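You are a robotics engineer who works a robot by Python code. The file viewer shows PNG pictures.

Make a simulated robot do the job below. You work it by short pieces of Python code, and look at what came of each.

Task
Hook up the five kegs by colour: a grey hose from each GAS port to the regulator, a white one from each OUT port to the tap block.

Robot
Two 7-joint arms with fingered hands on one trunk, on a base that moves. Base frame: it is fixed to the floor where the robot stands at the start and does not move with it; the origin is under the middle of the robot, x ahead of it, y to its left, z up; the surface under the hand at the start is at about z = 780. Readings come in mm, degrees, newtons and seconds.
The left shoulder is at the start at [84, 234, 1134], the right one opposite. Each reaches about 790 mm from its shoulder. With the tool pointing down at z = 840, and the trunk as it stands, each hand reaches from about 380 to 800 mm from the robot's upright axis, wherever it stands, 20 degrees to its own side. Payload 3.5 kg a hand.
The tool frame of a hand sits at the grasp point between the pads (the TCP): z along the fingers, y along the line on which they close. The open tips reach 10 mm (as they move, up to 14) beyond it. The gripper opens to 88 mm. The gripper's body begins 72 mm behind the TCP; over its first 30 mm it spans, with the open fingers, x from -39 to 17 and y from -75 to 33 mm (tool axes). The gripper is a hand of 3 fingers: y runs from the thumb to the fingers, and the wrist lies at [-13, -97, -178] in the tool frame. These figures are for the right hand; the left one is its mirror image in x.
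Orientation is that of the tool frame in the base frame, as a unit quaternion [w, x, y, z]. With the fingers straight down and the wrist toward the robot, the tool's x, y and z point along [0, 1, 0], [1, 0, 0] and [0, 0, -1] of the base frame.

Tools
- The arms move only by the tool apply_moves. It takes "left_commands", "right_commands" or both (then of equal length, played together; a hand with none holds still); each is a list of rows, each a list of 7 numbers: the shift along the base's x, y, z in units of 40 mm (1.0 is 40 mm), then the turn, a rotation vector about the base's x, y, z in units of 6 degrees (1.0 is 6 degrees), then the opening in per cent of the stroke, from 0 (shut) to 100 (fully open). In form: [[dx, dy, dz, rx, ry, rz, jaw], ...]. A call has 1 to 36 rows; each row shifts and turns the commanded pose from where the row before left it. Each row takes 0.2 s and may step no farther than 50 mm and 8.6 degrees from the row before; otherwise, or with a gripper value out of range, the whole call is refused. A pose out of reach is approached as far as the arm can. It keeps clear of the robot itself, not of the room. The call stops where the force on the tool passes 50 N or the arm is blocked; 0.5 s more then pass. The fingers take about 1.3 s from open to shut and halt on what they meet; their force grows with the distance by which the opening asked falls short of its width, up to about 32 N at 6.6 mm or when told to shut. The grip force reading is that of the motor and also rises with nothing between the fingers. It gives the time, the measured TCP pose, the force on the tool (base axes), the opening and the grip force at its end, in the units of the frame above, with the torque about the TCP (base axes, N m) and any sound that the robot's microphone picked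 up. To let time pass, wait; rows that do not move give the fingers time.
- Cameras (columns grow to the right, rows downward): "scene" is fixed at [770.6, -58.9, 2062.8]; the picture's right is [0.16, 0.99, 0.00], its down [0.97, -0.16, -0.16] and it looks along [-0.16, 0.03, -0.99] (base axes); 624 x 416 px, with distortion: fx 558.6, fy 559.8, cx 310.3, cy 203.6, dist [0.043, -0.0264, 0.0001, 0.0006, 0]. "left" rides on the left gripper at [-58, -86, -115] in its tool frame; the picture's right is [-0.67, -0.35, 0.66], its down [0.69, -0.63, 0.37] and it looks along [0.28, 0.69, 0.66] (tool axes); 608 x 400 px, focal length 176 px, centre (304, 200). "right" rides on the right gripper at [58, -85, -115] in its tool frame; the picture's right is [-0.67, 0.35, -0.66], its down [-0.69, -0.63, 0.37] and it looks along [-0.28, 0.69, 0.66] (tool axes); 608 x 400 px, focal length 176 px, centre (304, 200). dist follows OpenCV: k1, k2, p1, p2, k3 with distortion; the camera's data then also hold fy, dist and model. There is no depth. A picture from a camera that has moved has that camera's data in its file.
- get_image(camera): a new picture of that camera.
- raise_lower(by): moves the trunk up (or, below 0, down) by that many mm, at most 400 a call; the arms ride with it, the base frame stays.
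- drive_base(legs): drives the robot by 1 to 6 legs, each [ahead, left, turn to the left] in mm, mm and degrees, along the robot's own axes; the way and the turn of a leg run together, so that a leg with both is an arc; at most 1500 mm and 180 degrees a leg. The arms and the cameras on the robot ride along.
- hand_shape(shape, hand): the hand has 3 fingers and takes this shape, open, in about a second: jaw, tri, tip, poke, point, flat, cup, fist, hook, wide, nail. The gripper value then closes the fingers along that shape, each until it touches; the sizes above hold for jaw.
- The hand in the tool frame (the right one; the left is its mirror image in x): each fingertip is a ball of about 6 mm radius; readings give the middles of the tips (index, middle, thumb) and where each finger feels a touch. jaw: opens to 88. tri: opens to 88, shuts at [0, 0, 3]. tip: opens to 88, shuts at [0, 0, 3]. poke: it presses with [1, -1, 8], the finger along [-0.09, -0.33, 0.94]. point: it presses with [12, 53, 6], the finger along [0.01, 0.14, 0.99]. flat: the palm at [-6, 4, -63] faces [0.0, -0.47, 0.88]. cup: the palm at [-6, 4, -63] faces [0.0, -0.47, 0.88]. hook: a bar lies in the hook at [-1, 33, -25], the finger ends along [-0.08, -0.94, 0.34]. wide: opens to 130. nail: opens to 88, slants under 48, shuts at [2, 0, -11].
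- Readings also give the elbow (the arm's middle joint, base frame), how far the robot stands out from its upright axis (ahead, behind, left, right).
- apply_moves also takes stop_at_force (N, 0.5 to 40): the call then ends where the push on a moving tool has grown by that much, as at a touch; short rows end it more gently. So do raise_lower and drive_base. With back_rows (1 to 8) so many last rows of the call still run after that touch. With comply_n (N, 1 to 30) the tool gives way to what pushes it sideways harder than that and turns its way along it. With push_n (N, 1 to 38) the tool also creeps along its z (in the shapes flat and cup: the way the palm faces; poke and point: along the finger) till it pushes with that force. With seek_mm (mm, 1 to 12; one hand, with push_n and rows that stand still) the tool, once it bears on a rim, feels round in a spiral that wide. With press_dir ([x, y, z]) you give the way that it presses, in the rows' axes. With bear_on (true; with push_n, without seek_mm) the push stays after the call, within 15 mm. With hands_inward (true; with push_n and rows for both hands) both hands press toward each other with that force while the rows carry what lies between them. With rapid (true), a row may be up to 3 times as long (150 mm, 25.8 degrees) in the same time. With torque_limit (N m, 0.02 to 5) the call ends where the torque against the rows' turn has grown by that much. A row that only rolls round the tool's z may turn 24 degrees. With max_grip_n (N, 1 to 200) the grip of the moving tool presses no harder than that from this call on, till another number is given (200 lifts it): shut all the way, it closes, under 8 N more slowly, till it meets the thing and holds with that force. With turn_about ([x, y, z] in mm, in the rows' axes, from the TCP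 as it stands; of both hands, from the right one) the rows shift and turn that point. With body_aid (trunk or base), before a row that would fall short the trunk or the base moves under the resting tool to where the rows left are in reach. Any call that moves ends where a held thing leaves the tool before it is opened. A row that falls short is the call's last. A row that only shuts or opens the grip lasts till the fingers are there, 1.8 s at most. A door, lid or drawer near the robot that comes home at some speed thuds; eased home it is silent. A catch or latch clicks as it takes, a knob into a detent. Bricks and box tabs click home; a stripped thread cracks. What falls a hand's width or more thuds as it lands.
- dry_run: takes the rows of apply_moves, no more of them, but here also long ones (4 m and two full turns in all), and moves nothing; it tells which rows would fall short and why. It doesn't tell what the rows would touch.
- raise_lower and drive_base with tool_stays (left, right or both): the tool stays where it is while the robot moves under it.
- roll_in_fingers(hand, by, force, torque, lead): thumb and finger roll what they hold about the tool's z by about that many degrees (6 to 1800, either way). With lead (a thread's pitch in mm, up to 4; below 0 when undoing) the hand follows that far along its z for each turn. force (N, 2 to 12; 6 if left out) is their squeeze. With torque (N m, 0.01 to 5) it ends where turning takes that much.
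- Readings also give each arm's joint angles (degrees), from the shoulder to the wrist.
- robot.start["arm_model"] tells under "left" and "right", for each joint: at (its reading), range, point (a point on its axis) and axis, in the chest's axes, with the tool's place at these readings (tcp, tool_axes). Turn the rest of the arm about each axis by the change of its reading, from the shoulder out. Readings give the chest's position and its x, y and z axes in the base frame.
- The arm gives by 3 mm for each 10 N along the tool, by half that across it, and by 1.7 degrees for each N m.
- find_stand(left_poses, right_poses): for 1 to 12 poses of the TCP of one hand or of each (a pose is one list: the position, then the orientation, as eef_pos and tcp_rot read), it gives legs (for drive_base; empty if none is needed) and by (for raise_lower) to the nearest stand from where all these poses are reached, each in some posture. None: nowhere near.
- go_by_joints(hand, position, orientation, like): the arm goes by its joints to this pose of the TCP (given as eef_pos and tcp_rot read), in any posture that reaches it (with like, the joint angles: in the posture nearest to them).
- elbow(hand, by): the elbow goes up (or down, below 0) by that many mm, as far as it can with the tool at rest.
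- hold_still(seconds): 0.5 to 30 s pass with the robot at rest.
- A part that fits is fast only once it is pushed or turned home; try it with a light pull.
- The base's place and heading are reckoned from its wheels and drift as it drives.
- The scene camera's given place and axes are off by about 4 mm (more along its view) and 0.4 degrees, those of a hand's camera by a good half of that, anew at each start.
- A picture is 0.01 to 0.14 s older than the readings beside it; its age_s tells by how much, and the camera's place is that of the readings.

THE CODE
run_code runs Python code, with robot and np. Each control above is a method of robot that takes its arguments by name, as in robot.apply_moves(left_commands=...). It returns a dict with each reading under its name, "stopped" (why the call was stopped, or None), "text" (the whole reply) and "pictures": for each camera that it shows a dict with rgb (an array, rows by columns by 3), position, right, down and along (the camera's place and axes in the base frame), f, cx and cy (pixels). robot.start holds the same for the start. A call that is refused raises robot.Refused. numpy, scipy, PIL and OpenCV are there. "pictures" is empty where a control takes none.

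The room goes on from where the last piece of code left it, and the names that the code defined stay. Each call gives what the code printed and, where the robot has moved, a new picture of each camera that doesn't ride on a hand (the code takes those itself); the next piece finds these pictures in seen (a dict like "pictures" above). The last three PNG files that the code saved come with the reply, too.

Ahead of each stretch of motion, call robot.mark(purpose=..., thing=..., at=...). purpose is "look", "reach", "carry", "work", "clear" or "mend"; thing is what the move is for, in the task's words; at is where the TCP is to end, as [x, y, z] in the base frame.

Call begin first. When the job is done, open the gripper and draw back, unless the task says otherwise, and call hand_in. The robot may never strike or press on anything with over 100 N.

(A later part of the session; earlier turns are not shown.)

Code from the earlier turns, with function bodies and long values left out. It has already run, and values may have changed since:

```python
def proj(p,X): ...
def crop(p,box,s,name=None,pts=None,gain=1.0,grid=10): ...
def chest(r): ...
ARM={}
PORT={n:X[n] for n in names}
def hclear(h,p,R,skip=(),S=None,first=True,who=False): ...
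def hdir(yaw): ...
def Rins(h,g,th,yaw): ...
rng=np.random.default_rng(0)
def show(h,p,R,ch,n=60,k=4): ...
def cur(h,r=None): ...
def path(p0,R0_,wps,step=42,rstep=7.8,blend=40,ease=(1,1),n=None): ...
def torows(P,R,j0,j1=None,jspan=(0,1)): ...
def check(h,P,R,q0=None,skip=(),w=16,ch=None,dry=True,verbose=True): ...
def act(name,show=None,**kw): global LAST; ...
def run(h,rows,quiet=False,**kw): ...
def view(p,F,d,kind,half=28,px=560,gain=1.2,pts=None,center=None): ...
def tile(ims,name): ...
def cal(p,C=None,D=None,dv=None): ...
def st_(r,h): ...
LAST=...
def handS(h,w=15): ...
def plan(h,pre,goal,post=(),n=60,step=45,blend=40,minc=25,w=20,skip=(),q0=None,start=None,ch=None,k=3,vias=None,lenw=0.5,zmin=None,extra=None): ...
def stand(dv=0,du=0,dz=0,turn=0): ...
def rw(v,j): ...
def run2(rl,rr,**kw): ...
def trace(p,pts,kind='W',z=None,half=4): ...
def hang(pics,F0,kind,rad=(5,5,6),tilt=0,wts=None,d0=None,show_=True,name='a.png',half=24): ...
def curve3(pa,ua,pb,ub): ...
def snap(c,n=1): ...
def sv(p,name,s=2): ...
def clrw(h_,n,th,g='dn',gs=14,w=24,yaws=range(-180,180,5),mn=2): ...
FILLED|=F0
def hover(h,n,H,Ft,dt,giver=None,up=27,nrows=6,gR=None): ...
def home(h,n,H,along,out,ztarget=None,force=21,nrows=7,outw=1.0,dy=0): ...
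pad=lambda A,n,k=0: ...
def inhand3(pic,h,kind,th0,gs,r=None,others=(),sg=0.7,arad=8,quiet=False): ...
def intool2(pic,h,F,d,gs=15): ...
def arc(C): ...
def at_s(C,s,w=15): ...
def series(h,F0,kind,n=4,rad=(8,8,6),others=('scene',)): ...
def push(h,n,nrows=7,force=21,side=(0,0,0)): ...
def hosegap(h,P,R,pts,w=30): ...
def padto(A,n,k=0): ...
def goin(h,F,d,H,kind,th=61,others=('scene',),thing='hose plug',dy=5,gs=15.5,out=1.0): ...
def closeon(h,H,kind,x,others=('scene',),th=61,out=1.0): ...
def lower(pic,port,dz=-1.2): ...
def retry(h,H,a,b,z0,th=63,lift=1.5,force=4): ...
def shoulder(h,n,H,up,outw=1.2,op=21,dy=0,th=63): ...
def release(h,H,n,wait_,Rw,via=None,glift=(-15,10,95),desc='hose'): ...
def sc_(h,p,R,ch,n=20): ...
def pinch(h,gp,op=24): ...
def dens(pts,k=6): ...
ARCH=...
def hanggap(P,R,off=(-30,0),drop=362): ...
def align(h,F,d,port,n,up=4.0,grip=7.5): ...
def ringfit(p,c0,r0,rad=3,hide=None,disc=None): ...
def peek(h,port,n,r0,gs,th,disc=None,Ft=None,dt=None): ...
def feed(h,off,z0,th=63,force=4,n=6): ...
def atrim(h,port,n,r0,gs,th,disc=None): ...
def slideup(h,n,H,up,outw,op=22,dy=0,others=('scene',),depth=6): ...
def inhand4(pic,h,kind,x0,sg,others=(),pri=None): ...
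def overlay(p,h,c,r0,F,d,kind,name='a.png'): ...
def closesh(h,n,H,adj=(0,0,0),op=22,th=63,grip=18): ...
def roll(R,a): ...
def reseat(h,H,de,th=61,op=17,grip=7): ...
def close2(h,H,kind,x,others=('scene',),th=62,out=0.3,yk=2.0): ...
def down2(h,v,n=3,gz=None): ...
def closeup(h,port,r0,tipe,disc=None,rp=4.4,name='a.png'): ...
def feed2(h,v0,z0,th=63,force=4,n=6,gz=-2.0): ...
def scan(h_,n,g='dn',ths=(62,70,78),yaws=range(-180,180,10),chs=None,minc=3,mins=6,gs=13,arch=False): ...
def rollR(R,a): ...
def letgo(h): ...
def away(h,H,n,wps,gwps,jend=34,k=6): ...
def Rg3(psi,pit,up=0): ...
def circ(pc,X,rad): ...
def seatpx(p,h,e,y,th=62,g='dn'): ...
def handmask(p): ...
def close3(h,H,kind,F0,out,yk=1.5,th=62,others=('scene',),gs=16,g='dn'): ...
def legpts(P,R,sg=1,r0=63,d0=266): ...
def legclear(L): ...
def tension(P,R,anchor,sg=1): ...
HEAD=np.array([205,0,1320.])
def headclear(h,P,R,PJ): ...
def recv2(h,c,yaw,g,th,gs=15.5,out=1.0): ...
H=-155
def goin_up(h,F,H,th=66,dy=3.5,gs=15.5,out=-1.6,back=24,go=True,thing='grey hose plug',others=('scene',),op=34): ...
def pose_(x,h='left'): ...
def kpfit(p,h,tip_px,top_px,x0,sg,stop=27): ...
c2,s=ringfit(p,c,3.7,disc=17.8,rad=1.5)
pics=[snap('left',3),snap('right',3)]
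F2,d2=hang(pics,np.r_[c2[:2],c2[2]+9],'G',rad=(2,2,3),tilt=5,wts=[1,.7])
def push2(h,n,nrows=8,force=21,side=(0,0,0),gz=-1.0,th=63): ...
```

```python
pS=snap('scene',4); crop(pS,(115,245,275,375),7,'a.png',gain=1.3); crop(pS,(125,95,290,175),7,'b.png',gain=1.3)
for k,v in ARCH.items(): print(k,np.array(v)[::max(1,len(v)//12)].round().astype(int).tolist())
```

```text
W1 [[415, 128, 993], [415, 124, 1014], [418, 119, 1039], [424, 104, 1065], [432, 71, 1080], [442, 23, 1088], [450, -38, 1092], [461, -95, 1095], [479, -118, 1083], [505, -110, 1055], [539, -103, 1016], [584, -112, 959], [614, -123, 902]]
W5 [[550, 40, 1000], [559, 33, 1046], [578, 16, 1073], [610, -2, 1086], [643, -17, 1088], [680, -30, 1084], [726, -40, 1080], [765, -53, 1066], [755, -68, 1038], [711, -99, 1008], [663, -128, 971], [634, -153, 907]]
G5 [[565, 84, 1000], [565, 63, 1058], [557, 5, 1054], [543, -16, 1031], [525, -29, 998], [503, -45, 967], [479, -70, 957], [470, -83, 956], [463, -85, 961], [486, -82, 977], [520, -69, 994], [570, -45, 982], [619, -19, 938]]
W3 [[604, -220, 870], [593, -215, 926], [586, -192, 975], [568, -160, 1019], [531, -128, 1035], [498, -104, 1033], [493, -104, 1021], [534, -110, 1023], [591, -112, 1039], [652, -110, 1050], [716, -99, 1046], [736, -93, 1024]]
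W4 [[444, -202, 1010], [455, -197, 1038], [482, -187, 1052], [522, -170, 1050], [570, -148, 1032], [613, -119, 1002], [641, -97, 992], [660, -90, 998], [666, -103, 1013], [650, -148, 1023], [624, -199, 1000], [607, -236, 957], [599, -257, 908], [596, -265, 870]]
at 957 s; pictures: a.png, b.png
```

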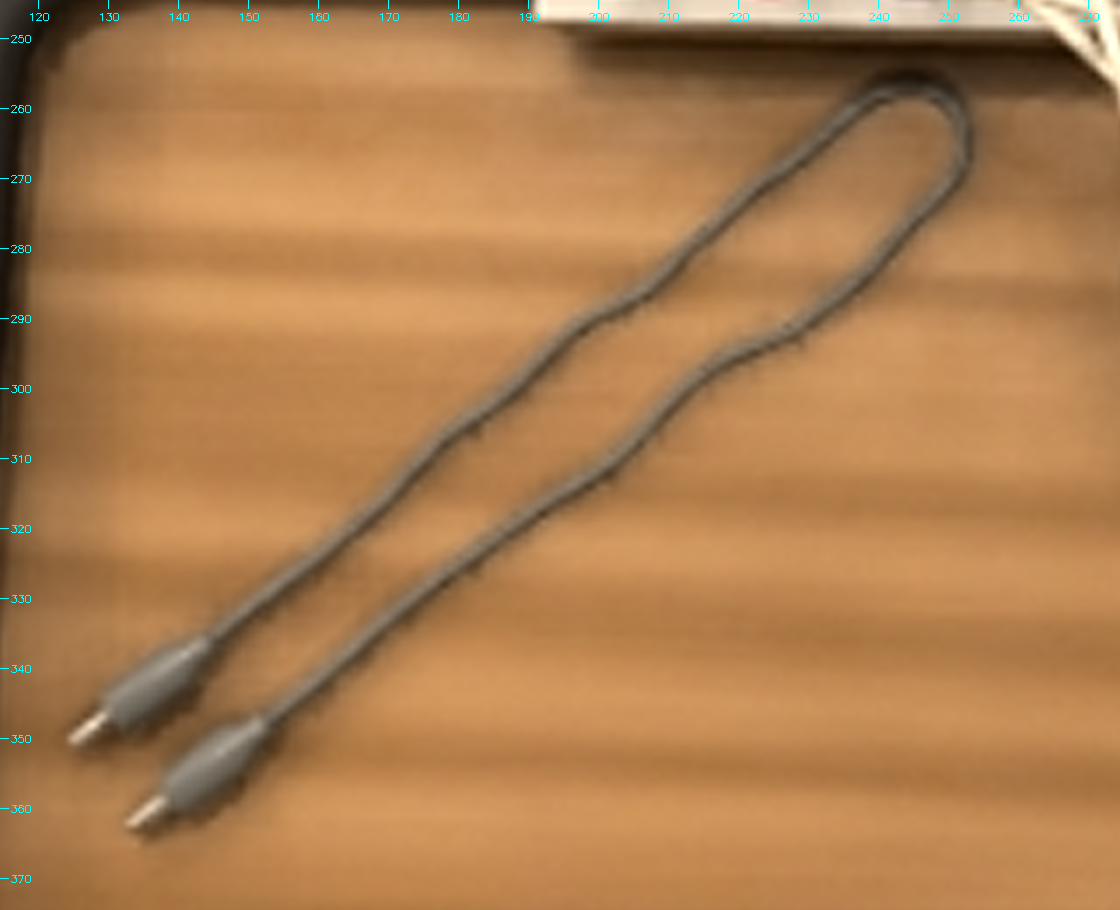

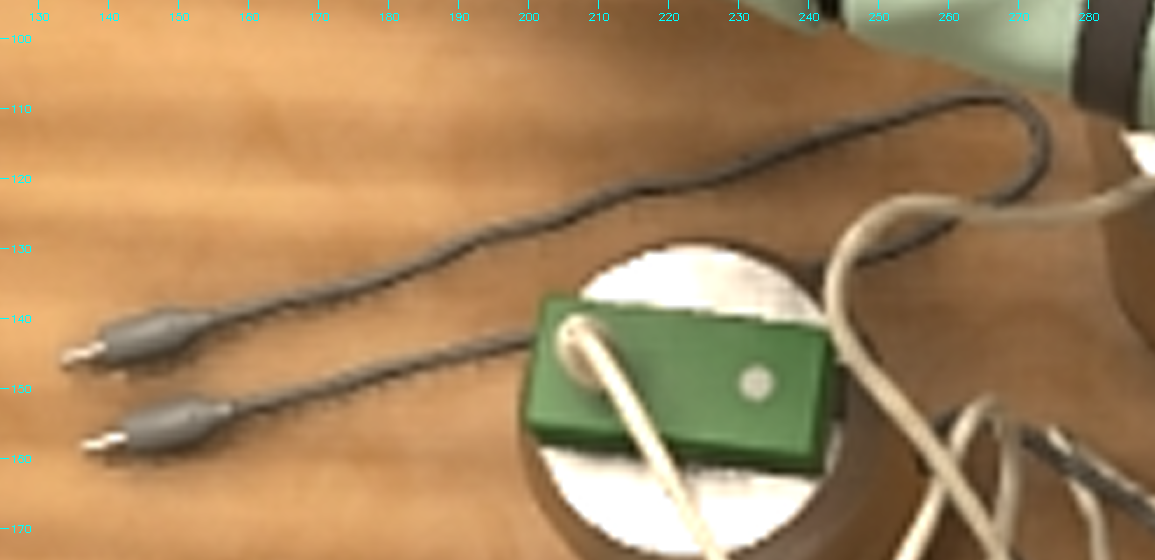

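```python
g3=[(145,336),(152,330),(160,324),(169,316),(178,307),(187,301),(197,291),(207,286),(215,278),(223,272),(231,266),(238,259),(244,257),(250,259),(252.5,265),(251,270),(244,277),(237,285),(228,292),(218,296),(210,302),(201,312),(190,319),(180,326),(170,334),(161,341),(153,347)]
C3,u3=trace(pS,g3,'G',half=3); print('G3 length',arc(C3)[-1])
g1=[(156,140.5),(165,138),(175,135.5),(185,132),(194,128),(204,125.5),(214,121.5),(224,120.5),(234,117),(244,113.5),(254,111),(262,108),(269,109),(273,114),(272,119.5),(268,123),(260,126.5),(250,131),(238,133.5)]
C1,u1=trace(pS,g1,'G',half=2.5); print('G1',arc(C1)[-1]); 
for s in (180,200,220,240): print(s,'G3 near',np.round(at_s(C3,s)[0]),round(at_s(C3,s)[1]),'far',np.round(at_s(C3[::-1],s)[0]),round(at_s(C3[::-1],s)[1]),'G1',np.round(at_s(C1,s)[0]),round(at_s(C1,s)[1]))
print(HEAD, chest(LAST))
AR=np.concatenate([dens(v,2) for v in ARCH.values()])
for nm,C in (('G3n',C3),('G3f',C3[::-1]),('G1',C1)):
  for s in (190,215,240):
    pin,a=at_s(C,s); psi=a+90
    for up in (0,15):
        R=Rg3(psi,0,up); gp=pin-R@[1.8,-.5,-8]; gp[2]=775
        print(nm,s,'up',up,'psi %.0f'%psi,hclear('right',gp,R,S=handS('right',20),first=False,who=True,skip=('table',)),'arch',min(hosegap('right',[gp],[R],v,20)[0] for v in ARCH.values()),[sc_('right',gp,R,stand(dz=z)) for z in (-115,0,100,200)])
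```

```text
G3 length 588.7829458961811
G1 399.95666311966124
180 G3 near [ 699. -275.  784.] -60 far [ 729. -258.  784.] -69 G1 [ 323. -176.  784.] -80
200 G3 near [ 688. -259.  784.] -56 far [ 724. -238.  784.] -70 G1 [ 320. -157.  784.] -78
220 G3 near [ 677. -242.  784.] -60 far [ 715. -221.  784.] -59 G1 [ 316. -137.  784.] -81
240 G3 near [ 668. -224.  784.] -61 far [ 704. -204.  784.] -52 G1 [ 314. -117.  784.] -83
[ 205.    0. 1320.] (array([ 78.7,   1.2, 995.7]), array([[ 0.9,  0. ,  0.3],
       [-0. ,  1. ,  0. ],
       [-0.3, -0. ,  0.9]]))
G3n 190 up 0 psi 34 (-3.4, 'plugTg', [60.0, -89.0, -119.0]) arch -6 ['29/j4=74', '29/j4=38', None, None]
G3n 190 up 15 psi 34 (18.6, 'plugTg', [60.0, -89.0, -119.0]) arch 16 ['30/j4=60', None, None, None]
G3n 215 up 0 psi 31 (8.1, 'plugTg', [38.0, -72.0, -120.0]) arch -3 ['21/j4=81', '21/j4=50', None, None]
G3n 215 up 15 psi 31 (6.9, 'plugTg', [60.0, -89.0, -119.0]) arch -5 ['30/j4=70', '25/j4=27', None, None]
G3n 240 up 0 psi 29 (-0.7, 'plugTg', [-13.0, -66.0, -106.0]) arch -17 ['16/j4=87', '16/j4=60', None, None]
G3n 240 up 15 psi 29 (9.3, 'tap', [5.0, -24.0, -47.0]) arch -4 ['21/j4=78', '21/j4=45', None, None]
G3f 190 up 0 psi 17 (4.0, 'plugTr', [60.0, -89.0, -119.0]) arch 6 ['22/j4=70', '16/j4=27', None, None]
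G3f 190 up 15 psi 17 (27.2, 'plugTr', [60.0, -89.0, -119.0]) arch 17 ['30/j4=62', None, None, None]
G3f 215 up 0 psi 28 (-3.3, 'plugTr', [60.0, -89.0, -119.0]) arch -6 ['22/j4=70', '13/j4=27', None, None]
G3f 215 up 15 psi 28 (20.2, 'plugTr', [60.0, -89.0, -119.0]) arch 12 ['29/j4=59', None, None, None]
G3f 240 up 0 psi 38 (-3.1, 'plugTr', [60.0, -89.0, -119.0]) arch -13 ['20/j4=72', '15/j4=31', None, None]
G3f 240 up 15 psi 38 (13.0, 'plugTr', [60.0, -89.0, -119.0]) arch 8 ['24/j4=58', None, None, None]
G1 190 up 0 psi 11 (27.2, 'kegg', [-6.0, 25.0, -74.0]) arch 152 [None, None, '23/j4=121', '30/j4=97']
G1 190 up 15 psi 11 (23.1, 'kegg', [-6.0, 25.0, -74.0]) arch 161 [None, None, '25/j4=119', '30/j4=94']
G1 215 up 0 psi 9 (38.1, 'kegg', [-6.0, 25.0, -74.0]) arch 145 [None, None, '23/j4=121', '30/j4=97']
G1 215 up 15 psi 9 (30.9, 'kegg', [-6.0, 25.0, -74.0]) arch 153 [None, None, '24/j4=120', '30/j4=94']
G1 240 up 0 psi 7 (50.1, 'kegy', [4.0, 33.0, -62.0]) arch 140 [None, None, '24/j4=120', '30/j4=96']
G1 240 up 15 psi 7 (41.7, 'kegg', [-6.0, 25.0, -74.0]) arch 146 [None, None, '24/j4=120', '30/j4=94']
at 957 s; pictures: none, as the robot has not moved
```

```python
chs={str(z):stand(dz=z) for z in (40,100,160)}
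scan('left','gG','dn',ths=(62,70),chs=chs,arch=True); scan('left','gG','up',ths=(66,),chs=chs,arch=True)
for z in (40,100,160):
    print('giver dz',z)
    for psi in (10,30,50,70,90,110):
        print('  psi',psi,[ (pit,sc_('right',PORT['gG']+[0,0,410],Rg3(psi,pit,0),stand(dz=z),14)) for pit in (0,15,30)])
```

```text
left gG dn th 62 clear: [-180, -170, -160, -150, -140, -130, -120, -110, -100, -90, -80, -70, -60, -50, -40, 50, 60, 70, 80, 160, 170]
     40 -90(c19 s25 j4=34 a-19) -80(c19 s30 j4=49 a-25) -70(c20 s30 j4=60 a-20) -60(c17 s27 j4=69 a-14) -50(c11 s30 j4=77 a-13) -40(c5 s30 j4=83 a-10) 50(c7 s27 j4=86 a-8) 60(c14 s13 j4=80 a-11) 70(c13 s14 j4=73 a-11) 80(c7 s8 j4=63 a-13)
     100 -80(c19 s23 j4=32 a-25) -70(c20 s30 j4=48 a-20) -60(c17 s30 j4=59 a-14) -50(c11 s30 j4=68 a-13) -40(c5 s30 j4=75 a-10) 50(c7 s25 j4=80 a-8) 60(c14 s21 j4=73 a-11) 70(c13 s17 j4=66 a-11) 80(c7 s10 j4=56 a-13)
     160 -70(c20 s19 j4=24 a-20) -60(c17 s28 j4=44 a-14) -50(c11 s30 j4=56 a-13) -40(c5 s30 j4=64 a-10) 50(c7 s20 j4=71 a-8) 60(c14 s16 j4=64 a-11) 70(c13 s9 j4=55 a-11)
left gG dn th 70 clear: [-180, -170, -160, -150, -140, -130, -120, -110, -100, -90, -80, -70, -60, -50, 40, 50, 60, 70, 80, 90, 160, 170]
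     40 -80(c21 s26 j4=38 a-13) -70(c20 s30 j4=50 a-20) -60(c14 s30 j4=60 a-24) -50(c8 s30 j4=68 a-20) 40(c6 s30 j4=91 a-8) 50(c12 s30 j4=88 a-9) 60(c19 s28 j4=83 a-10) 70(c17 s25 j4=78 a-11) 80(c12 s19 j4=71 a-12) 90(c7 s13 j4=63 a-12)
     100 -70(c20 s24 j4=35 a-20) -60(c14 s28 j4=49 a-24) -50(c8 s30 j4=59 a-20) 40(c6 s23 j4=85 a-8) 50(c12 s29 j4=82 a-9) 60(c19 s23 j4=77 a-10) 70(c17 s19 j4=72 a-11) 80(c12 s17 j4=64 a-12) 90(c7 s12 j4=56 a-12)
     160 -60(c14 s19 j4=28 a-24) -50(c8 s24 j4=44 a-20) 40(c6 s26 j4=77 a-8) 50(c12 s25 j4=73 a-9) 60(c19 s21 j4=68 a-10) 70(c17 s17 j4=62 a-11) 80(c12 s12 j4=54 a-12)
left gG up th 66 clear: [-180, -170, -160, -150, -140, -130, -120, -110, -100, -90, -80, -70, -60, -50, -40, -30, -20, -10, 30, 40, 50, 60, 70, 80, 90]
     40 -180(c5 s30 j4=50 a-20) -170(c10 s30 j4=61 a-21) -160(c16 s30 j4=71 a-20) -150(c22 s30 j4=79 a-16) -140(c22 s30 j4=85 a-16) -130(c22 s30 j4=91 a-15) -120(c22 s30 j4=95 a-16) -110(c22 s30 j4=98 a-5) -100(c22 s30 j4=99 a-2) -90(c22 s30 j4=99 a-1) -80(c22 s20 j4=98 a2) -70(c22 s23 j4=96 a7) -60(c21 s12 j4=90 a12) -50(c17 s19 j4=86 a18) -40(c13 s17 j4=80 a15) -30(c9 s12 j4=72 a11) -20(c6 s8 j4=63 a8)
     100 -180(c5 s25 j4=33 a-20) -170(c10 s30 j4=49 a-21) -160(c16 s30 j4=61 a-20) -150(c22 s30 j4=70 a-16) -140(c22 s30 j4=77 a-16) -130(c22 s30 j4=83 a-15) -120(c22 s19 j4=88 a-16) -110(c22 s30 j4=91 a-5) -100(c22 s30 j4=93 a-2) -90(c22 s30 j4=93 a-1) -80(c22 s30 j4=92 a2) -70(c22 s21 j4=89 a7) -60(c21 s15 j4=85 a12) -50(c17 s12 j4=80 a18) -40(c13 s12 j4=73 a15) -30(c9 s12 j4=65 a11) -20(c6 s10 j4=54 a8)
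     160 -170(c10 s15 j4=26 a-21) -160(c16 s29 j4=46 a-20) -150(c22 s30 j4=57 a-16) -140(c22 s30 j4=67 a-16) -130(c22 s26 j4=73 a-15) -120(c22 s30 j4=78 a-16) -110(c22 s30 j4=82 a-5) -100(c22 s30 j4=84 a-2) -90(c22 s30 j4=84 a-1) -80(c22 s29 j4=83 a2) -70(c22 s23 j4=80 a7) -60(c21 s15 j4=76 a12) -50(c17 s16 j4=71 a18) -40(c13 s14 j4=63 a15) -30(c9 s9 j4=53 a11)
giver dz 40
  psi 10 [(0, '18/j4=83'), (15, '30/j4=98'), (30, '30/j4=111')]
  psi 30 [(0, '20/j4=79'), (15, '30/j4=95'), (30, '30/j4=109')]
  psi 50 [(0, '6/j4=74'), (15, '22/j4=87'), (30, '30/j4=98')]
  psi 70 [(0, '30/j4=65'), (15, '30/j4=76'), (30, '30/j4=86')]
  psi 90 [(0, '23/j4=54'), (15, '30/j4=62'), (30, '30/j4=70')]
  psi 110 [(0, '13/j4=38'), (15, '23/j4=43'), (30, '30/j4=49')]
giver dz 100
  psi 10 [(0, '6/j4=93'), (15, '30/j4=108'), (30, '4/j4=112')]
  psi 30 [(0, '25/j4=90'), (15, '30/j4=102'), (30, '28/j4=116')]
  psi 50 [(0, '24/j4=84'), (15, '25/j4=95'), (30, '30/j4=105')]
  psi 70 [(0, '30/j4=76'), (15, '30/j4=84'), (30, '28/j4=92')]
  psi 90 [(0, '30/j4=66'), (15, '30/j4=71'), (30, '30/j4=77')]
  psi 110 [(0, '25/j4=54'), (15, '30/j4=55'), (30, '30/j4=58')]
giver dz 160
  psi 10 [(0, '30/j4=101'), (15, '30/j4=114'), (30, '17/j4=127')]
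  psi 30 [(0, '30/j4=97'), (15, '30/j4=110'), (30, '23/j4=121')]
  psi 50 [(0, '27/j4=91'), (15, '30/j4=102'), (30, '30/j4=110')]
  psi 70 [(0, '25/j4=83'), (15, '30/j4=91'), (30, '30/j4=97')]
  psi 90 [(0, '30/j4=73'), (15, '30/j4=77'), (30, '30/j4=82')]
  psi 110 [(0, '30/j4=62'), (15, '30/j4=61'), (30, '30/j4=62')]
at 957 s; pictures: none, as the robot has not moved
```

```python
robot.mark(purpose='clear',thing='grey hose of the yellow keg',at=[640.,190.,965.])
letgo('left')
p0,R0_=cur('left'); pg0,Rg0=cur('right')
P,R=path(p0,R0_,[(p0-24*hdir(H)+[0,0,14],R0_),(np.array([675,130,925.]),R0_),(np.array([640,200,975.]),Rins('left','up',66,-140))],step=32,blend=22); check('left',P,R,w=26,skip=('Ry',))
print(hosegap('left',P,R,[PORT['Ry']+[0,0,33],PORT['Ry']+[0,0,150]],w=26))
Pg,Rg_=path(pg0,Rg0,[(pg0+[-8,-4,55],Rg0),(np.array([560,-90,1185.]),Rg3(-10,10,0))],step=36); check('right',Pg,Rg_,w=60)
rl=torows(P,R,30,34); rr=[[0]*7]+[rw([0,0,0],100)]*6+torows(Pg,Rg_,100); print(len(rl),len(rr))
```

```text
t 957.6 None pos [651.5, 46.2, 863.7] F [-0.5, -0.4, -0.1] w 26.4 gf 0.0 touch None 
rows 9 hand clear (15.3, 'plugRp', [-5.0, 35.0, -17.0]) at 0 | sim err 0 margin 38 arm clear 48@1 minJ6 85 end [108.  66. -66.  64. -78.  94. 134.] elbow [ 377.  411. 1060.]
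  dry: every row is in reach
[  9   7  10  23  42  60  77  97 113 121]
rows 7 hand clear (79.2, 'plugpO', [2.0, -37.0, -16.0]) at 0 | sim err 0 margin 12 arm clear 60@0 minJ6 115 end [ 157.   57.  -88.   86.  129. -115.  107.] elbow [ 317. -321. 1237.]
  dry: every row is in reach
9 14
at 958 s; pictures: scene
```

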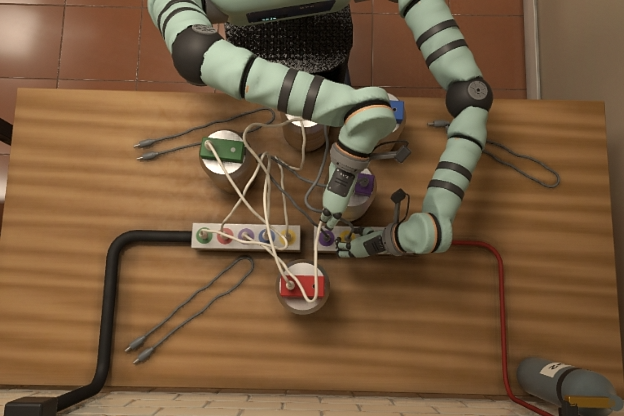

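```python
r=run2(rl,rr); st_(r,'left'); st_(r,'right'); print(r['right_fingertips'],r['right_joint angles'])
pS=snap('scene',3); pL=snap('left',2); pR=snap('right',2); crop(pS,(180,70,460,320),4,'a.png',gain=1.2); sv(pL,'b.png'); sv(pR,'c.png')
```

```text
t 960.9 None pos [642.2, 199.7, 974.7] F [0.1, -0.2, 0.5] w 27.9 gf 0.1 touch None 
t 960.9 None pos [561.1, -90.4, 1185.6] F [0.2, -0.2, 0.3] w 81.0 gf 0.0 touch None 
[[-0.6, 49.1, 1.7], [-8.0, -3.5, -40.0], [1.2, -50.5, 1.0]] [155.4, 56.4, -83.8, 85.8, 129.1, -118.6, 109.4]
at 963 s; pictures: scene, a.png, b.png, c.png
```

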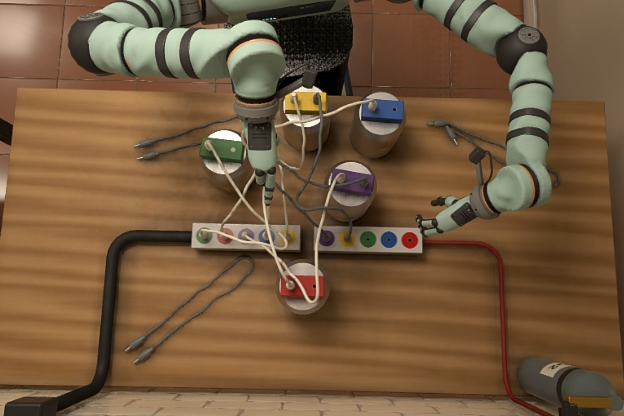

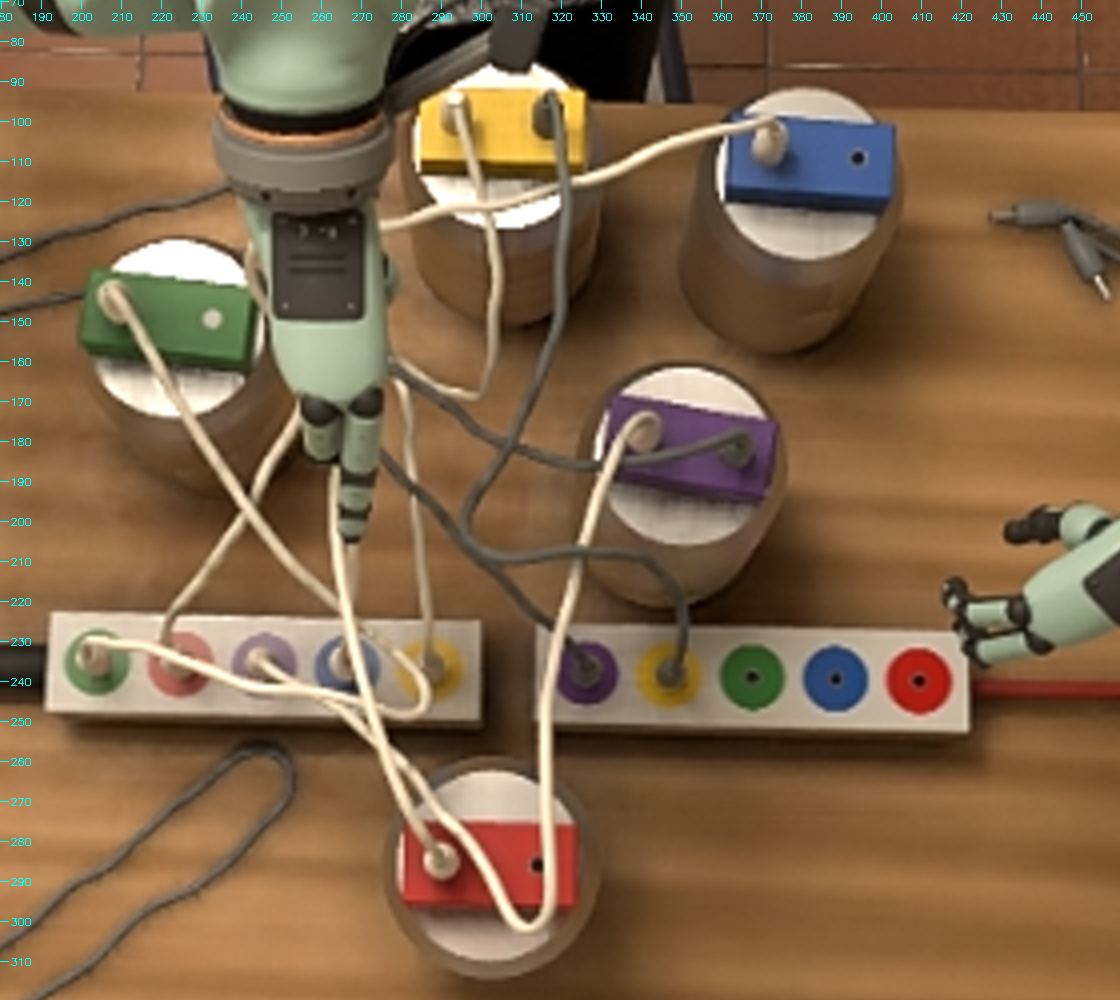

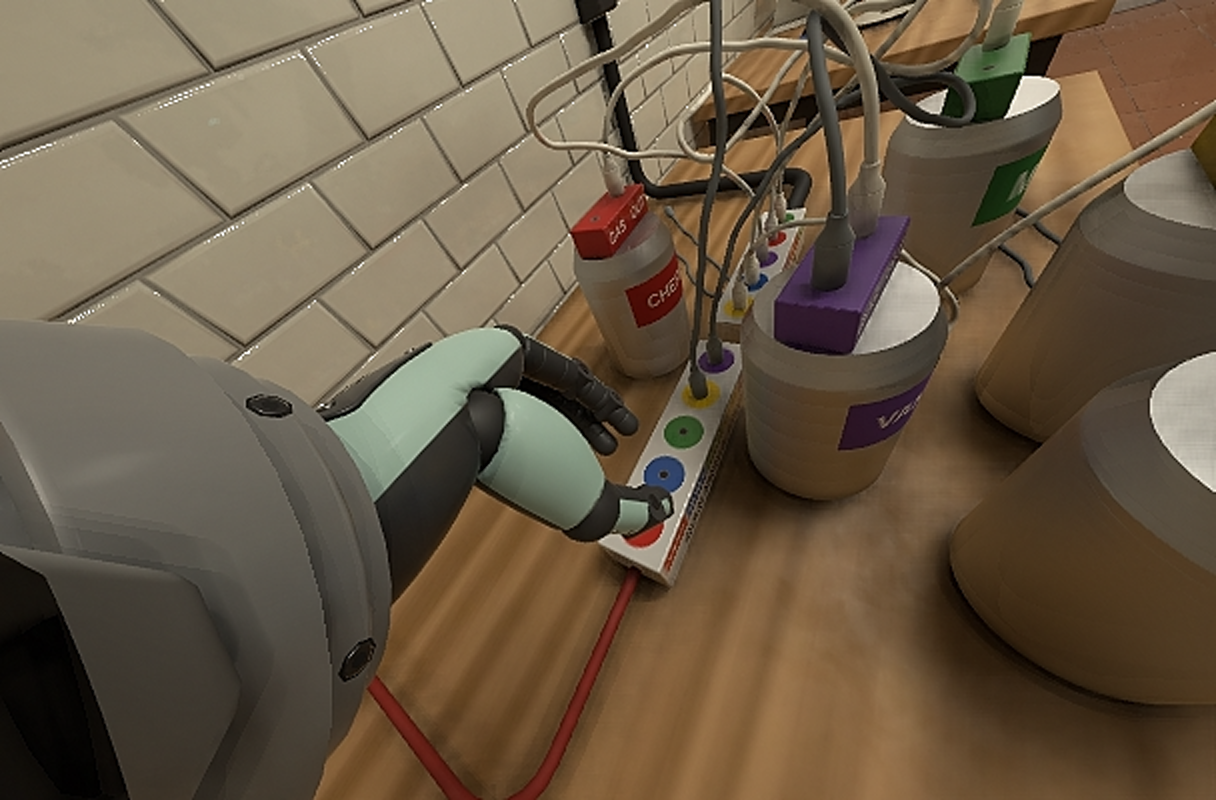

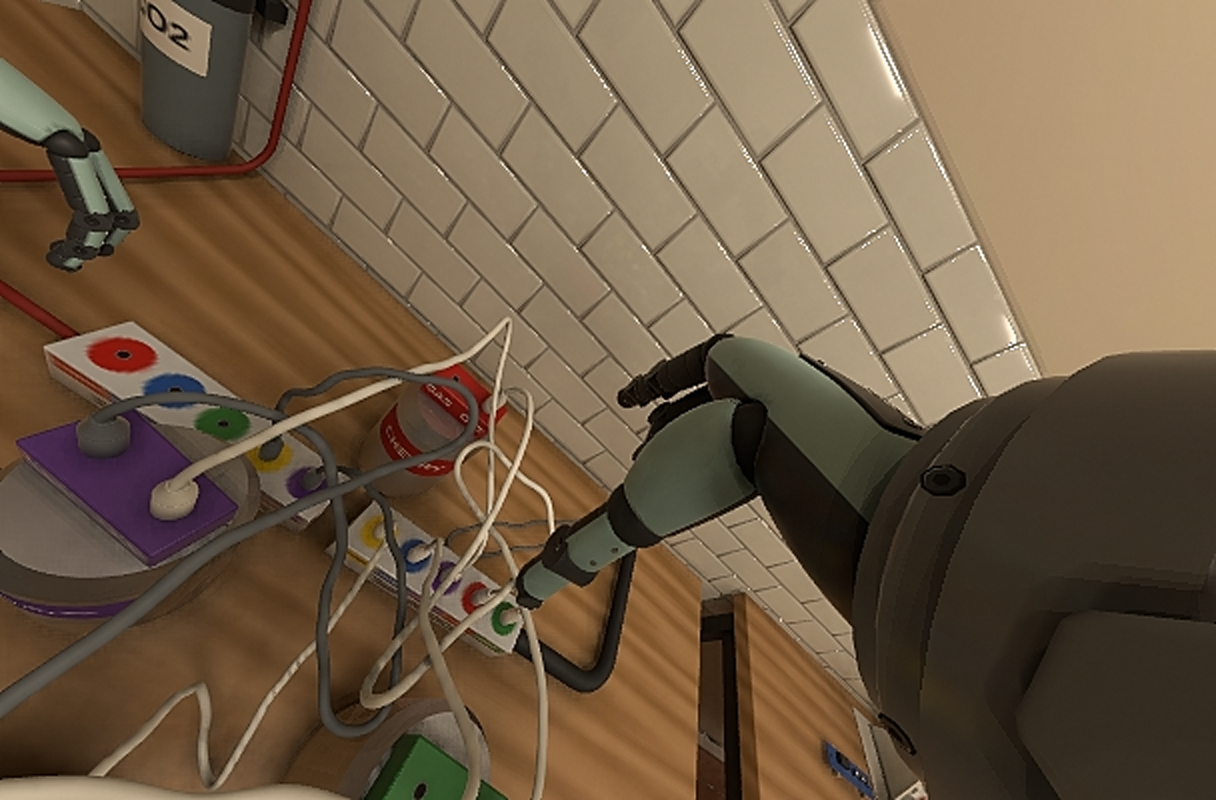

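```python
g2s=[(317,94),(320,103),(321,118),(320,135),(319,150),(314,166),(308,181),(300,193),(296,201),(299,207),(306,209),(318,208),(330,208),(340,209),(348,215),(351,222),(350,232)]
g2r=np.array([(0,705),(70,655),(140,603),(210,550),(280,517),(350,487),(410,462),(455,447),(474,420),(455,388),(410,374),(360,372),(325,382),(290,395),(275,425)])/2-.25
X=curve3(pS,g2s,pR,g2r); print(X.round(0))
w5s=[(341,174),(333,183),(328,196),(323,214),(318,235),(316,255),(316,275),(317,295),(312,302),(305,296)]
w5r=np.array([(180,485),(215,455),(280,425),(350,397),(420,375),(470,352),(505,322)])/2-.25
X5=curve3(pS,w5s,pR,w5r); print(X5.round(0))
```

```text
[[ 467.   12. 1097.    0.]
 [ 478.   10. 1090.    0.]
 [ 492.    7. 1094.    0.]
 [ 510.    3. 1096.    0.]
 [ 531.   -7. 1082.    0.]
 [ 556.  -22. 1077.    0.]
 [ 578.  -38. 1085.    0.]
 [ 598.  -55. 1089.    1.]
 [ 607.  -52. 1109.    0.]
 [ 620.  -33. 1109.    0.]
 [ 620.  -10. 1097.    0.]
 [ 621.   12. 1072.    0.]
 [ 621.   25. 1045.    0.]
 [ 627.   41. 1000.    0.]
 [ 617.   38.  972.    0.]]
[[ 549.   40. 1013.    0.]
 [ 557.   34. 1043.    0.]
 [ 571.   20. 1071.    0.]
 [ 595.    6. 1085.    0.]
 [ 638.  -14. 1079.    0.]
 [ 689.  -32. 1075.    0.]
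 [ 746.  -42. 1077.    0.]]
at 963 s; pictures: none, as the robot has not moved
```

```python
ARCH['G2']=dens([[384,22,1005],[392,21,1050],[420,18,1083],[467,12,1097],[510,3,1094],[556,-22,1080],[598,-55,1092],[615,-45,1109],[620,-10,1097],[621,12,1072],[627,41,1000],[645,45,920],[654,45,866]],4)
robot.mark(purpose='reach',thing='grey hose for the green keg',at=[320.,-155.,809.])
r=act('raise_lower',by=230); print(r['stopped'],r['chest position'],r['left_eef_pos'],r['right_eef_pos'],r['left_joint angles'],r['right_joint angles'],r['trunk travel left (down, up)'])
pS=snap('scene',4); sv(pS,'a.png')
```

```text
None [-9.3, 0.2, 1242.8] [621.6, 200.0, 1250.3] [562.3, -90.7, 1412.9] [101.8, 39.7, -74.8, 18.2, -80.3, 108.8, 107.1] [129.0, 45.7, -82.0, 70.2, 116.7, -105.9, 94.5] [-319.0, 135.0]
at 968 s; pictures: scene, a.png
```

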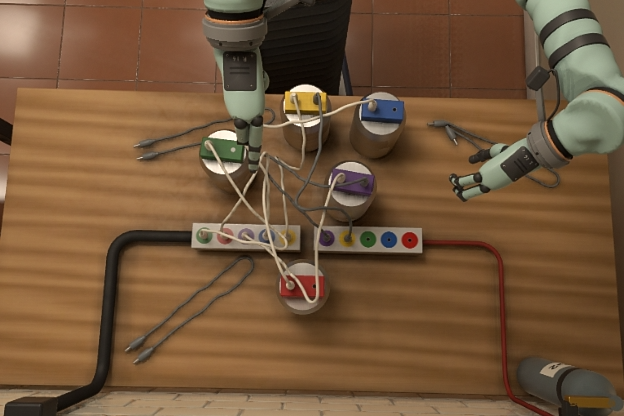

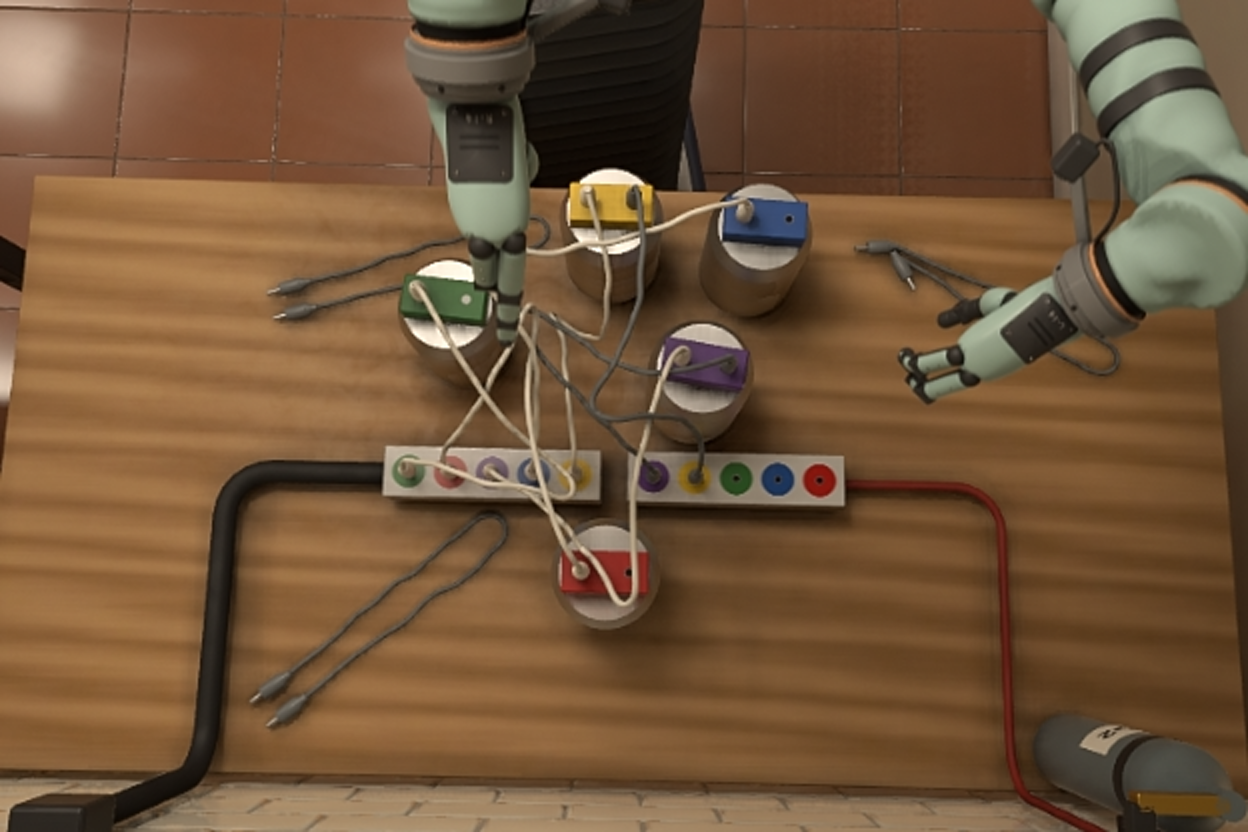

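```python
ch=chest(LAST); HEAD=ch[0]+ch[1]@[7,0,349]; print(HEAD)
pin,a=at_s(C1,203); psi=a+90; Rp_=Rg3(psi,0,0); gp=pin-Rp_@[1.8,-.5,-8]; gp[2]=775; print(pin,psi,gp)
show('right',gp,Rp_,ch); print('giver at gG'); show('right',PORT['gG']+[0,0,410],Rg3(50,15,0),ch); print('crossing'); show('right',np.array([520,-20,1330.]),Rg3(120,10,-24),ch); print('end'); show('right',np.array([590,141,1030.]),Rg3(55,15,0),stand(dz=-115))
print((Rg3(120,10,-24)[:,0]).round(2))
```

```text
[  16.9    0.4 1590.9]
[ 319.  -153.6  783.6] 11.473326563159006 [ 319.9 -155.3  775. ]
   [ -8.  24. -32. 117.  17. -71.  48.] score 27 elbow [  -9. -350.  962.]
   [  1.  36. -44. 117.  17. -72.  66.] score 27 elbow [  38. -401.  985.]
   [  63.   46. -119.  118.  155.   77.  -82.] score 9 elbow [ 279. -396. 1143.]
   [  79.   33. -139.  117.  156.   78.  -59.] score 8 elbow [ 330. -319. 1186.]
giver at gG
   [ 88.  68. -29.  98. 132. -97.  38.] score 30 elbow [ 255. -444. 1330.]
   [101.  78. -52.  99. 137. -81.  28.] score 27 elbow [ 216. -459. 1376.]
   [ 144.   81. -112.  100.  -56.   57.  153.] score 19 elbow [ 150. -441. 1462.]
   [ 159.   76. -133.   99.  -39.   51.  143.] score 11 elbow [ 128. -419. 1494.]
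crossing
   [105.  43. -63.  58. -70.  98.  67.] score 30 elbow [ 322. -308. 1366.]
   [ 123.   45. -102.   59.  -33.   89.   54.] score 30 elbow [ 293. -298. 1431.]
   [116.  45. -88.  59. -46.  91.  60.] score 30 elbow [ 303. -307. 1409.]
   [  91.   23.  -11.   58. -135.  133.   60.] score 29 elbow [ 349. -248. 1283.]
end
   [130.  36. -79.  79. 108. -54.  38.] score 30 elbow [ 408. -242. 1139.]
   [ 153.   33. -116.   79.  144.  -28.   13.] score 17 elbow [ 353. -209. 1225.]
   [ 160.   29. -128.   79.  -18.   23.  158.] score 10 elbow [ 329. -184. 1245.]
   [ 164.   24. -138.   78. -159.  -23.  -31.] score 5 elbow [ 311. -161. 1255.]
[-0.8 -0.5 -0.4]
at 968 s; pictures: none, as the robot has not moved
```

```python
hov=gp+[0,0,34]
post=[(gp,Rp_),(gp+[5,-25,110],Rp_),(np.array([365,-290,1080.]),Rg3(15,5,0)),(np.array([390,-285,1330.]),Rg3(35,12,0)),(np.array([430,-190,1400.]),Rg3(50,15,0)),(np.array([455,-162,1385.]),Rg3(50,15,0))]
AP=np.concatenate([dens(v,1) for v in ARCH.values()])
def archviol(h,w=30,m=10):
    S=handS(h,w)
    def f(P,R):
        X=np.einsum('nij,kj->nki',R,S[:,:3])+P[:,None]; return m-(np.linalg.norm(X[:,:,None]-AP[None,None,::2],axis=3).min(2)-S[:,3]).min()
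    return f
PP,RR=plan('right',[],[(hov+[0,0,120],Rp_),(hov,Rp_)],post=post,n=60,step=45,minc=22,w=22,vias=[[(np.array([400,-260,1180.]),Rg3(5,5,0)),(np.array([325,-190,1030.]),Rp_)]],extra=archviol('right'))
Q,t=check('right',PP,RR,w=22); print(PP.round()); print(plan.Q[len(PP):].round()[::2])
```

```text
cand 1 score -201 rows 18 margin 0/0 arm -19 viol -10 dq 75 j6 73 err 35 [-15, 8, -20, 123, 20, -79, 29]
  cand 0 score -730 rows 17 margin 0/0 arm 116 viol -10 dq 36 j6 42 err 146 [76, 43, -130, 124, 22, -80, 153]
rows 18 hand clear (32.4, 'kegg', [-6.0, 25.0, -74.0]) at 16 | sim err 47 margin 2 arm clear -35@13 minJ6 76 end [-19.  -5. -13. 122.  19. -78.  13.] elbow [ -57. -205.  953.]
  dry: right hand would fall short: row 10, 11, 12, 13 (row 10: joint 4 at its end (1 is at the shoulder); short by 21.0 mm and 1.0 degrees; another posture of the arm reaches the last pose; with body_aid the robot looks for a place from which the rows are in reach)
[[ 562.  -91. 1413.]
 [ 553. -100. 1400.]
 [ 536. -118. 1375.]
 [ 514. -141. 1343.]
 [ 492. -164. 1312.]
 [ 470. -187. 1280.]
 [ 448. -210. 1248.]
 [ 426. -233. 1217.]
 [ 403. -250. 1183.]
 [ 382. -243. 1144.]
 [ 364. -226. 1107.]
 [ 345. -209. 1070.]
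 [ 330. -192. 1032.]
 [ 323. -176.  990.]
 [ 321. -163.  947.]
 [ 320. -156.  903.]
 [ 320. -155.  858.]
 [ 320. -155.  825.]
 [ 320. -155.  809.]]
[[ -15.    9.  -21.  119.   19.  -74.   28.]
 [ -13.    8.  -16.  131.   29.  -91.   30.]
 [  -5.    6.   -3.  141.   50. -116.   35.]
 [   8.   23.    9.  144.   83. -134.   57.]
 [  19.   41.   18.  141.  109. -138.   70.]
 [  33.   55.   20.  133.  126. -135.   72.]
 [  50.   64.   16.  120.  138. -134.   68.]
 [  70.   60.    4.  108.  140. -133.   64.]
 [  80.   48.   -2.   98.  134. -134.   60.]]
at 970 s; pictures: scene
```

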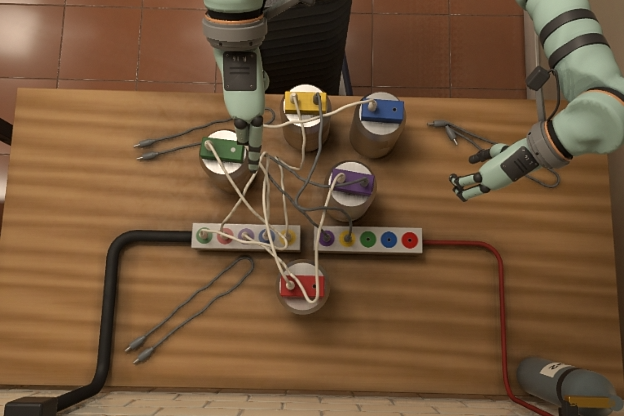

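```python
print(ARM['right']['rng'].round().tolist())
post=[(gp,Rp_),(gp+[5,-40,70],Rp_),(np.array([400,-380,1000.]),Rg3(5,0,0)),(np.array([450,-380,1200.]),Rg3(20,5,0)),(np.array([440,-270,1400.]),Rg3(45,15,0)),(np.array([455,-162,1385.]),Rg3(50,15,0))]
vs=[]
for i in range(80):
    a_=np.array([rng.uniform(440,560),rng.uniform(-420,-260),rng.uniform(1100,1250)]); b_=np.array([rng.uniform(330,440),rng.uniform(-400,-290),rng.uniform(900,1020)])
    vs.append([(a_,Rg3(rng.uniform(-25,25),rng.uniform(-15,15),rng.uniform(-15,15))),(b_,Rg3(rng.uniform(-15,25),rng.uniform(-20,5),rng.uniform(-15,15)))])
PP,RR=plan('right',[],[(hov+[0,-25,45],Rp_),(hov,Rp_)],post=post[:1],n=0,step=45,blend=60,minc=22,w=22,vias=vs,extra=archviol('right'))
Q,t=check('right',PP,RR,w=22); print(PP.round()[::2]); print(Q.round()[::2])
```

```text
[[-66.0, 170.0], [-23.0, 147.0], [-147.0, 147.0], [2.0, 144.0], [-164.0, 164.0], [-164.0, 164.0], [-172.0, 172.0]]
  cand 26 score 7 rows 22 margin 10/19 arm 119 viol -2 dq 17 j6 31 err 0 [32, 54, -79, 125, 23, -80, 106]
  cand 52 score 7 rows 22 margin 10/19 arm 122 viol -2 dq 8 j6 55 err 0 [46, 55, -95, 125, 22, -80, 119]
  cand 32 score 7 rows 21 margin 10/19 arm 116 viol -0 dq 14 j6 59 err 0 [50, 54, -100, 125, 22, -80, 123]
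rows 22 hand clear (24.0, 'kegg', [-6.0, 25.0, -74.0]) at 19 | sim err 0 margin 10 arm clear 109@0 minJ6 31 end [ 32.  54. -79. 125.  23. -80. 105.] elbow [ 172. -454. 1077.]
  dry: every row is in reach
[[ 562.  -91. 1413.]
 [ 562. -121. 1370.]
 [ 561. -172. 1299.]
 [ 560. -223. 1228.]
 [ 559. -273. 1156.]
 [ 539. -317. 1085.]
 [ 483. -342. 1023.]
 [ 425. -365.  962.]
 [ 371. -341.  906.]
 [ 345. -261.  880.]
 [ 323. -184.  846.]
 [ 320. -155.  809.]]
[[ 127.   48.  -82.   73.  115. -104.   93.]
 [ 118.   58.  -80.   86.  111.  -97.   87.]
 [ 108.   66.  -79.   95.  106.  -88.   76.]
 [  97.   73.  -78.   98.  102.  -77.   62.]
 [  86.   77.  -77.   97.   99.  -67.   46.]
 [  76.   85.  -79.  106.   90.  -54.   43.]
 [  64.   93.  -81.  117.   71.  -41.   49.]
 [  48.   96.  -80.  123.   42.  -31.   66.]
 [  39.   87.  -76.  130.   28.  -48.   88.]
 [  36.   72.  -76.  134.   28.  -70.  100.]
 [  33.   56.  -78.  127.   24.  -80.  105.]]
at 972 s; pictures: scene
```

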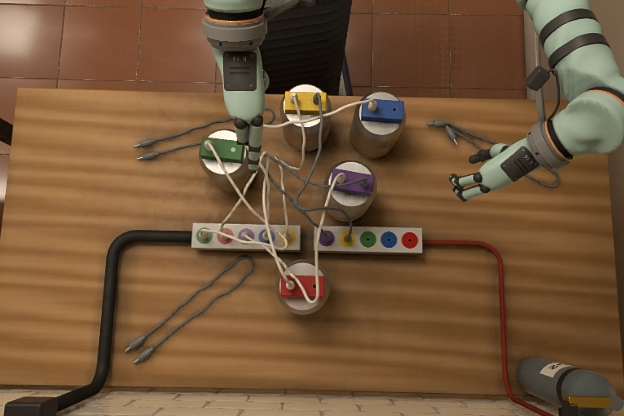

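```python
robot.mark(purpose='reach',thing='grey hose for the green keg',at=[float(v) for v in gp])
r=run('right',torows(PP,RR,100,23,(0.1,0.6)),quiet=True); st_(r,'right'); print(r['right_joint angles'],r['right_elbow'],r['chest position'],r['right_fingertips'],r['left_eef_pos'])
p=snap('right',3); pc=cal(p); sv(p,'b.png')
crop(p,(230,190,350,300),8,'a.png',gain=1.5,pts=proj(pc,np.r_[dens(C1[4:12],2),[pin+[0,0,0.]]]));
```

```text
t 978.1 None pos [319.7, -157.4, 812.2] F [-0.4, 0.0, 0.0] w 20.2 gf 0.0 touch None 
[31.2, 54.5, -77.6, 125.6, 22.9, -79.5, 104.1] [163.2, -458.9, 1080.1] [-12.3, -0.7, 1243.9] [[1.8, 15.7, -10.6], [-7.2, -3.9, -39.4], [2.0, -17.2, -11.5]] [619.8, 198.9, 1251.5]
at 978 s; pictures: scene, b.png, a.png
```

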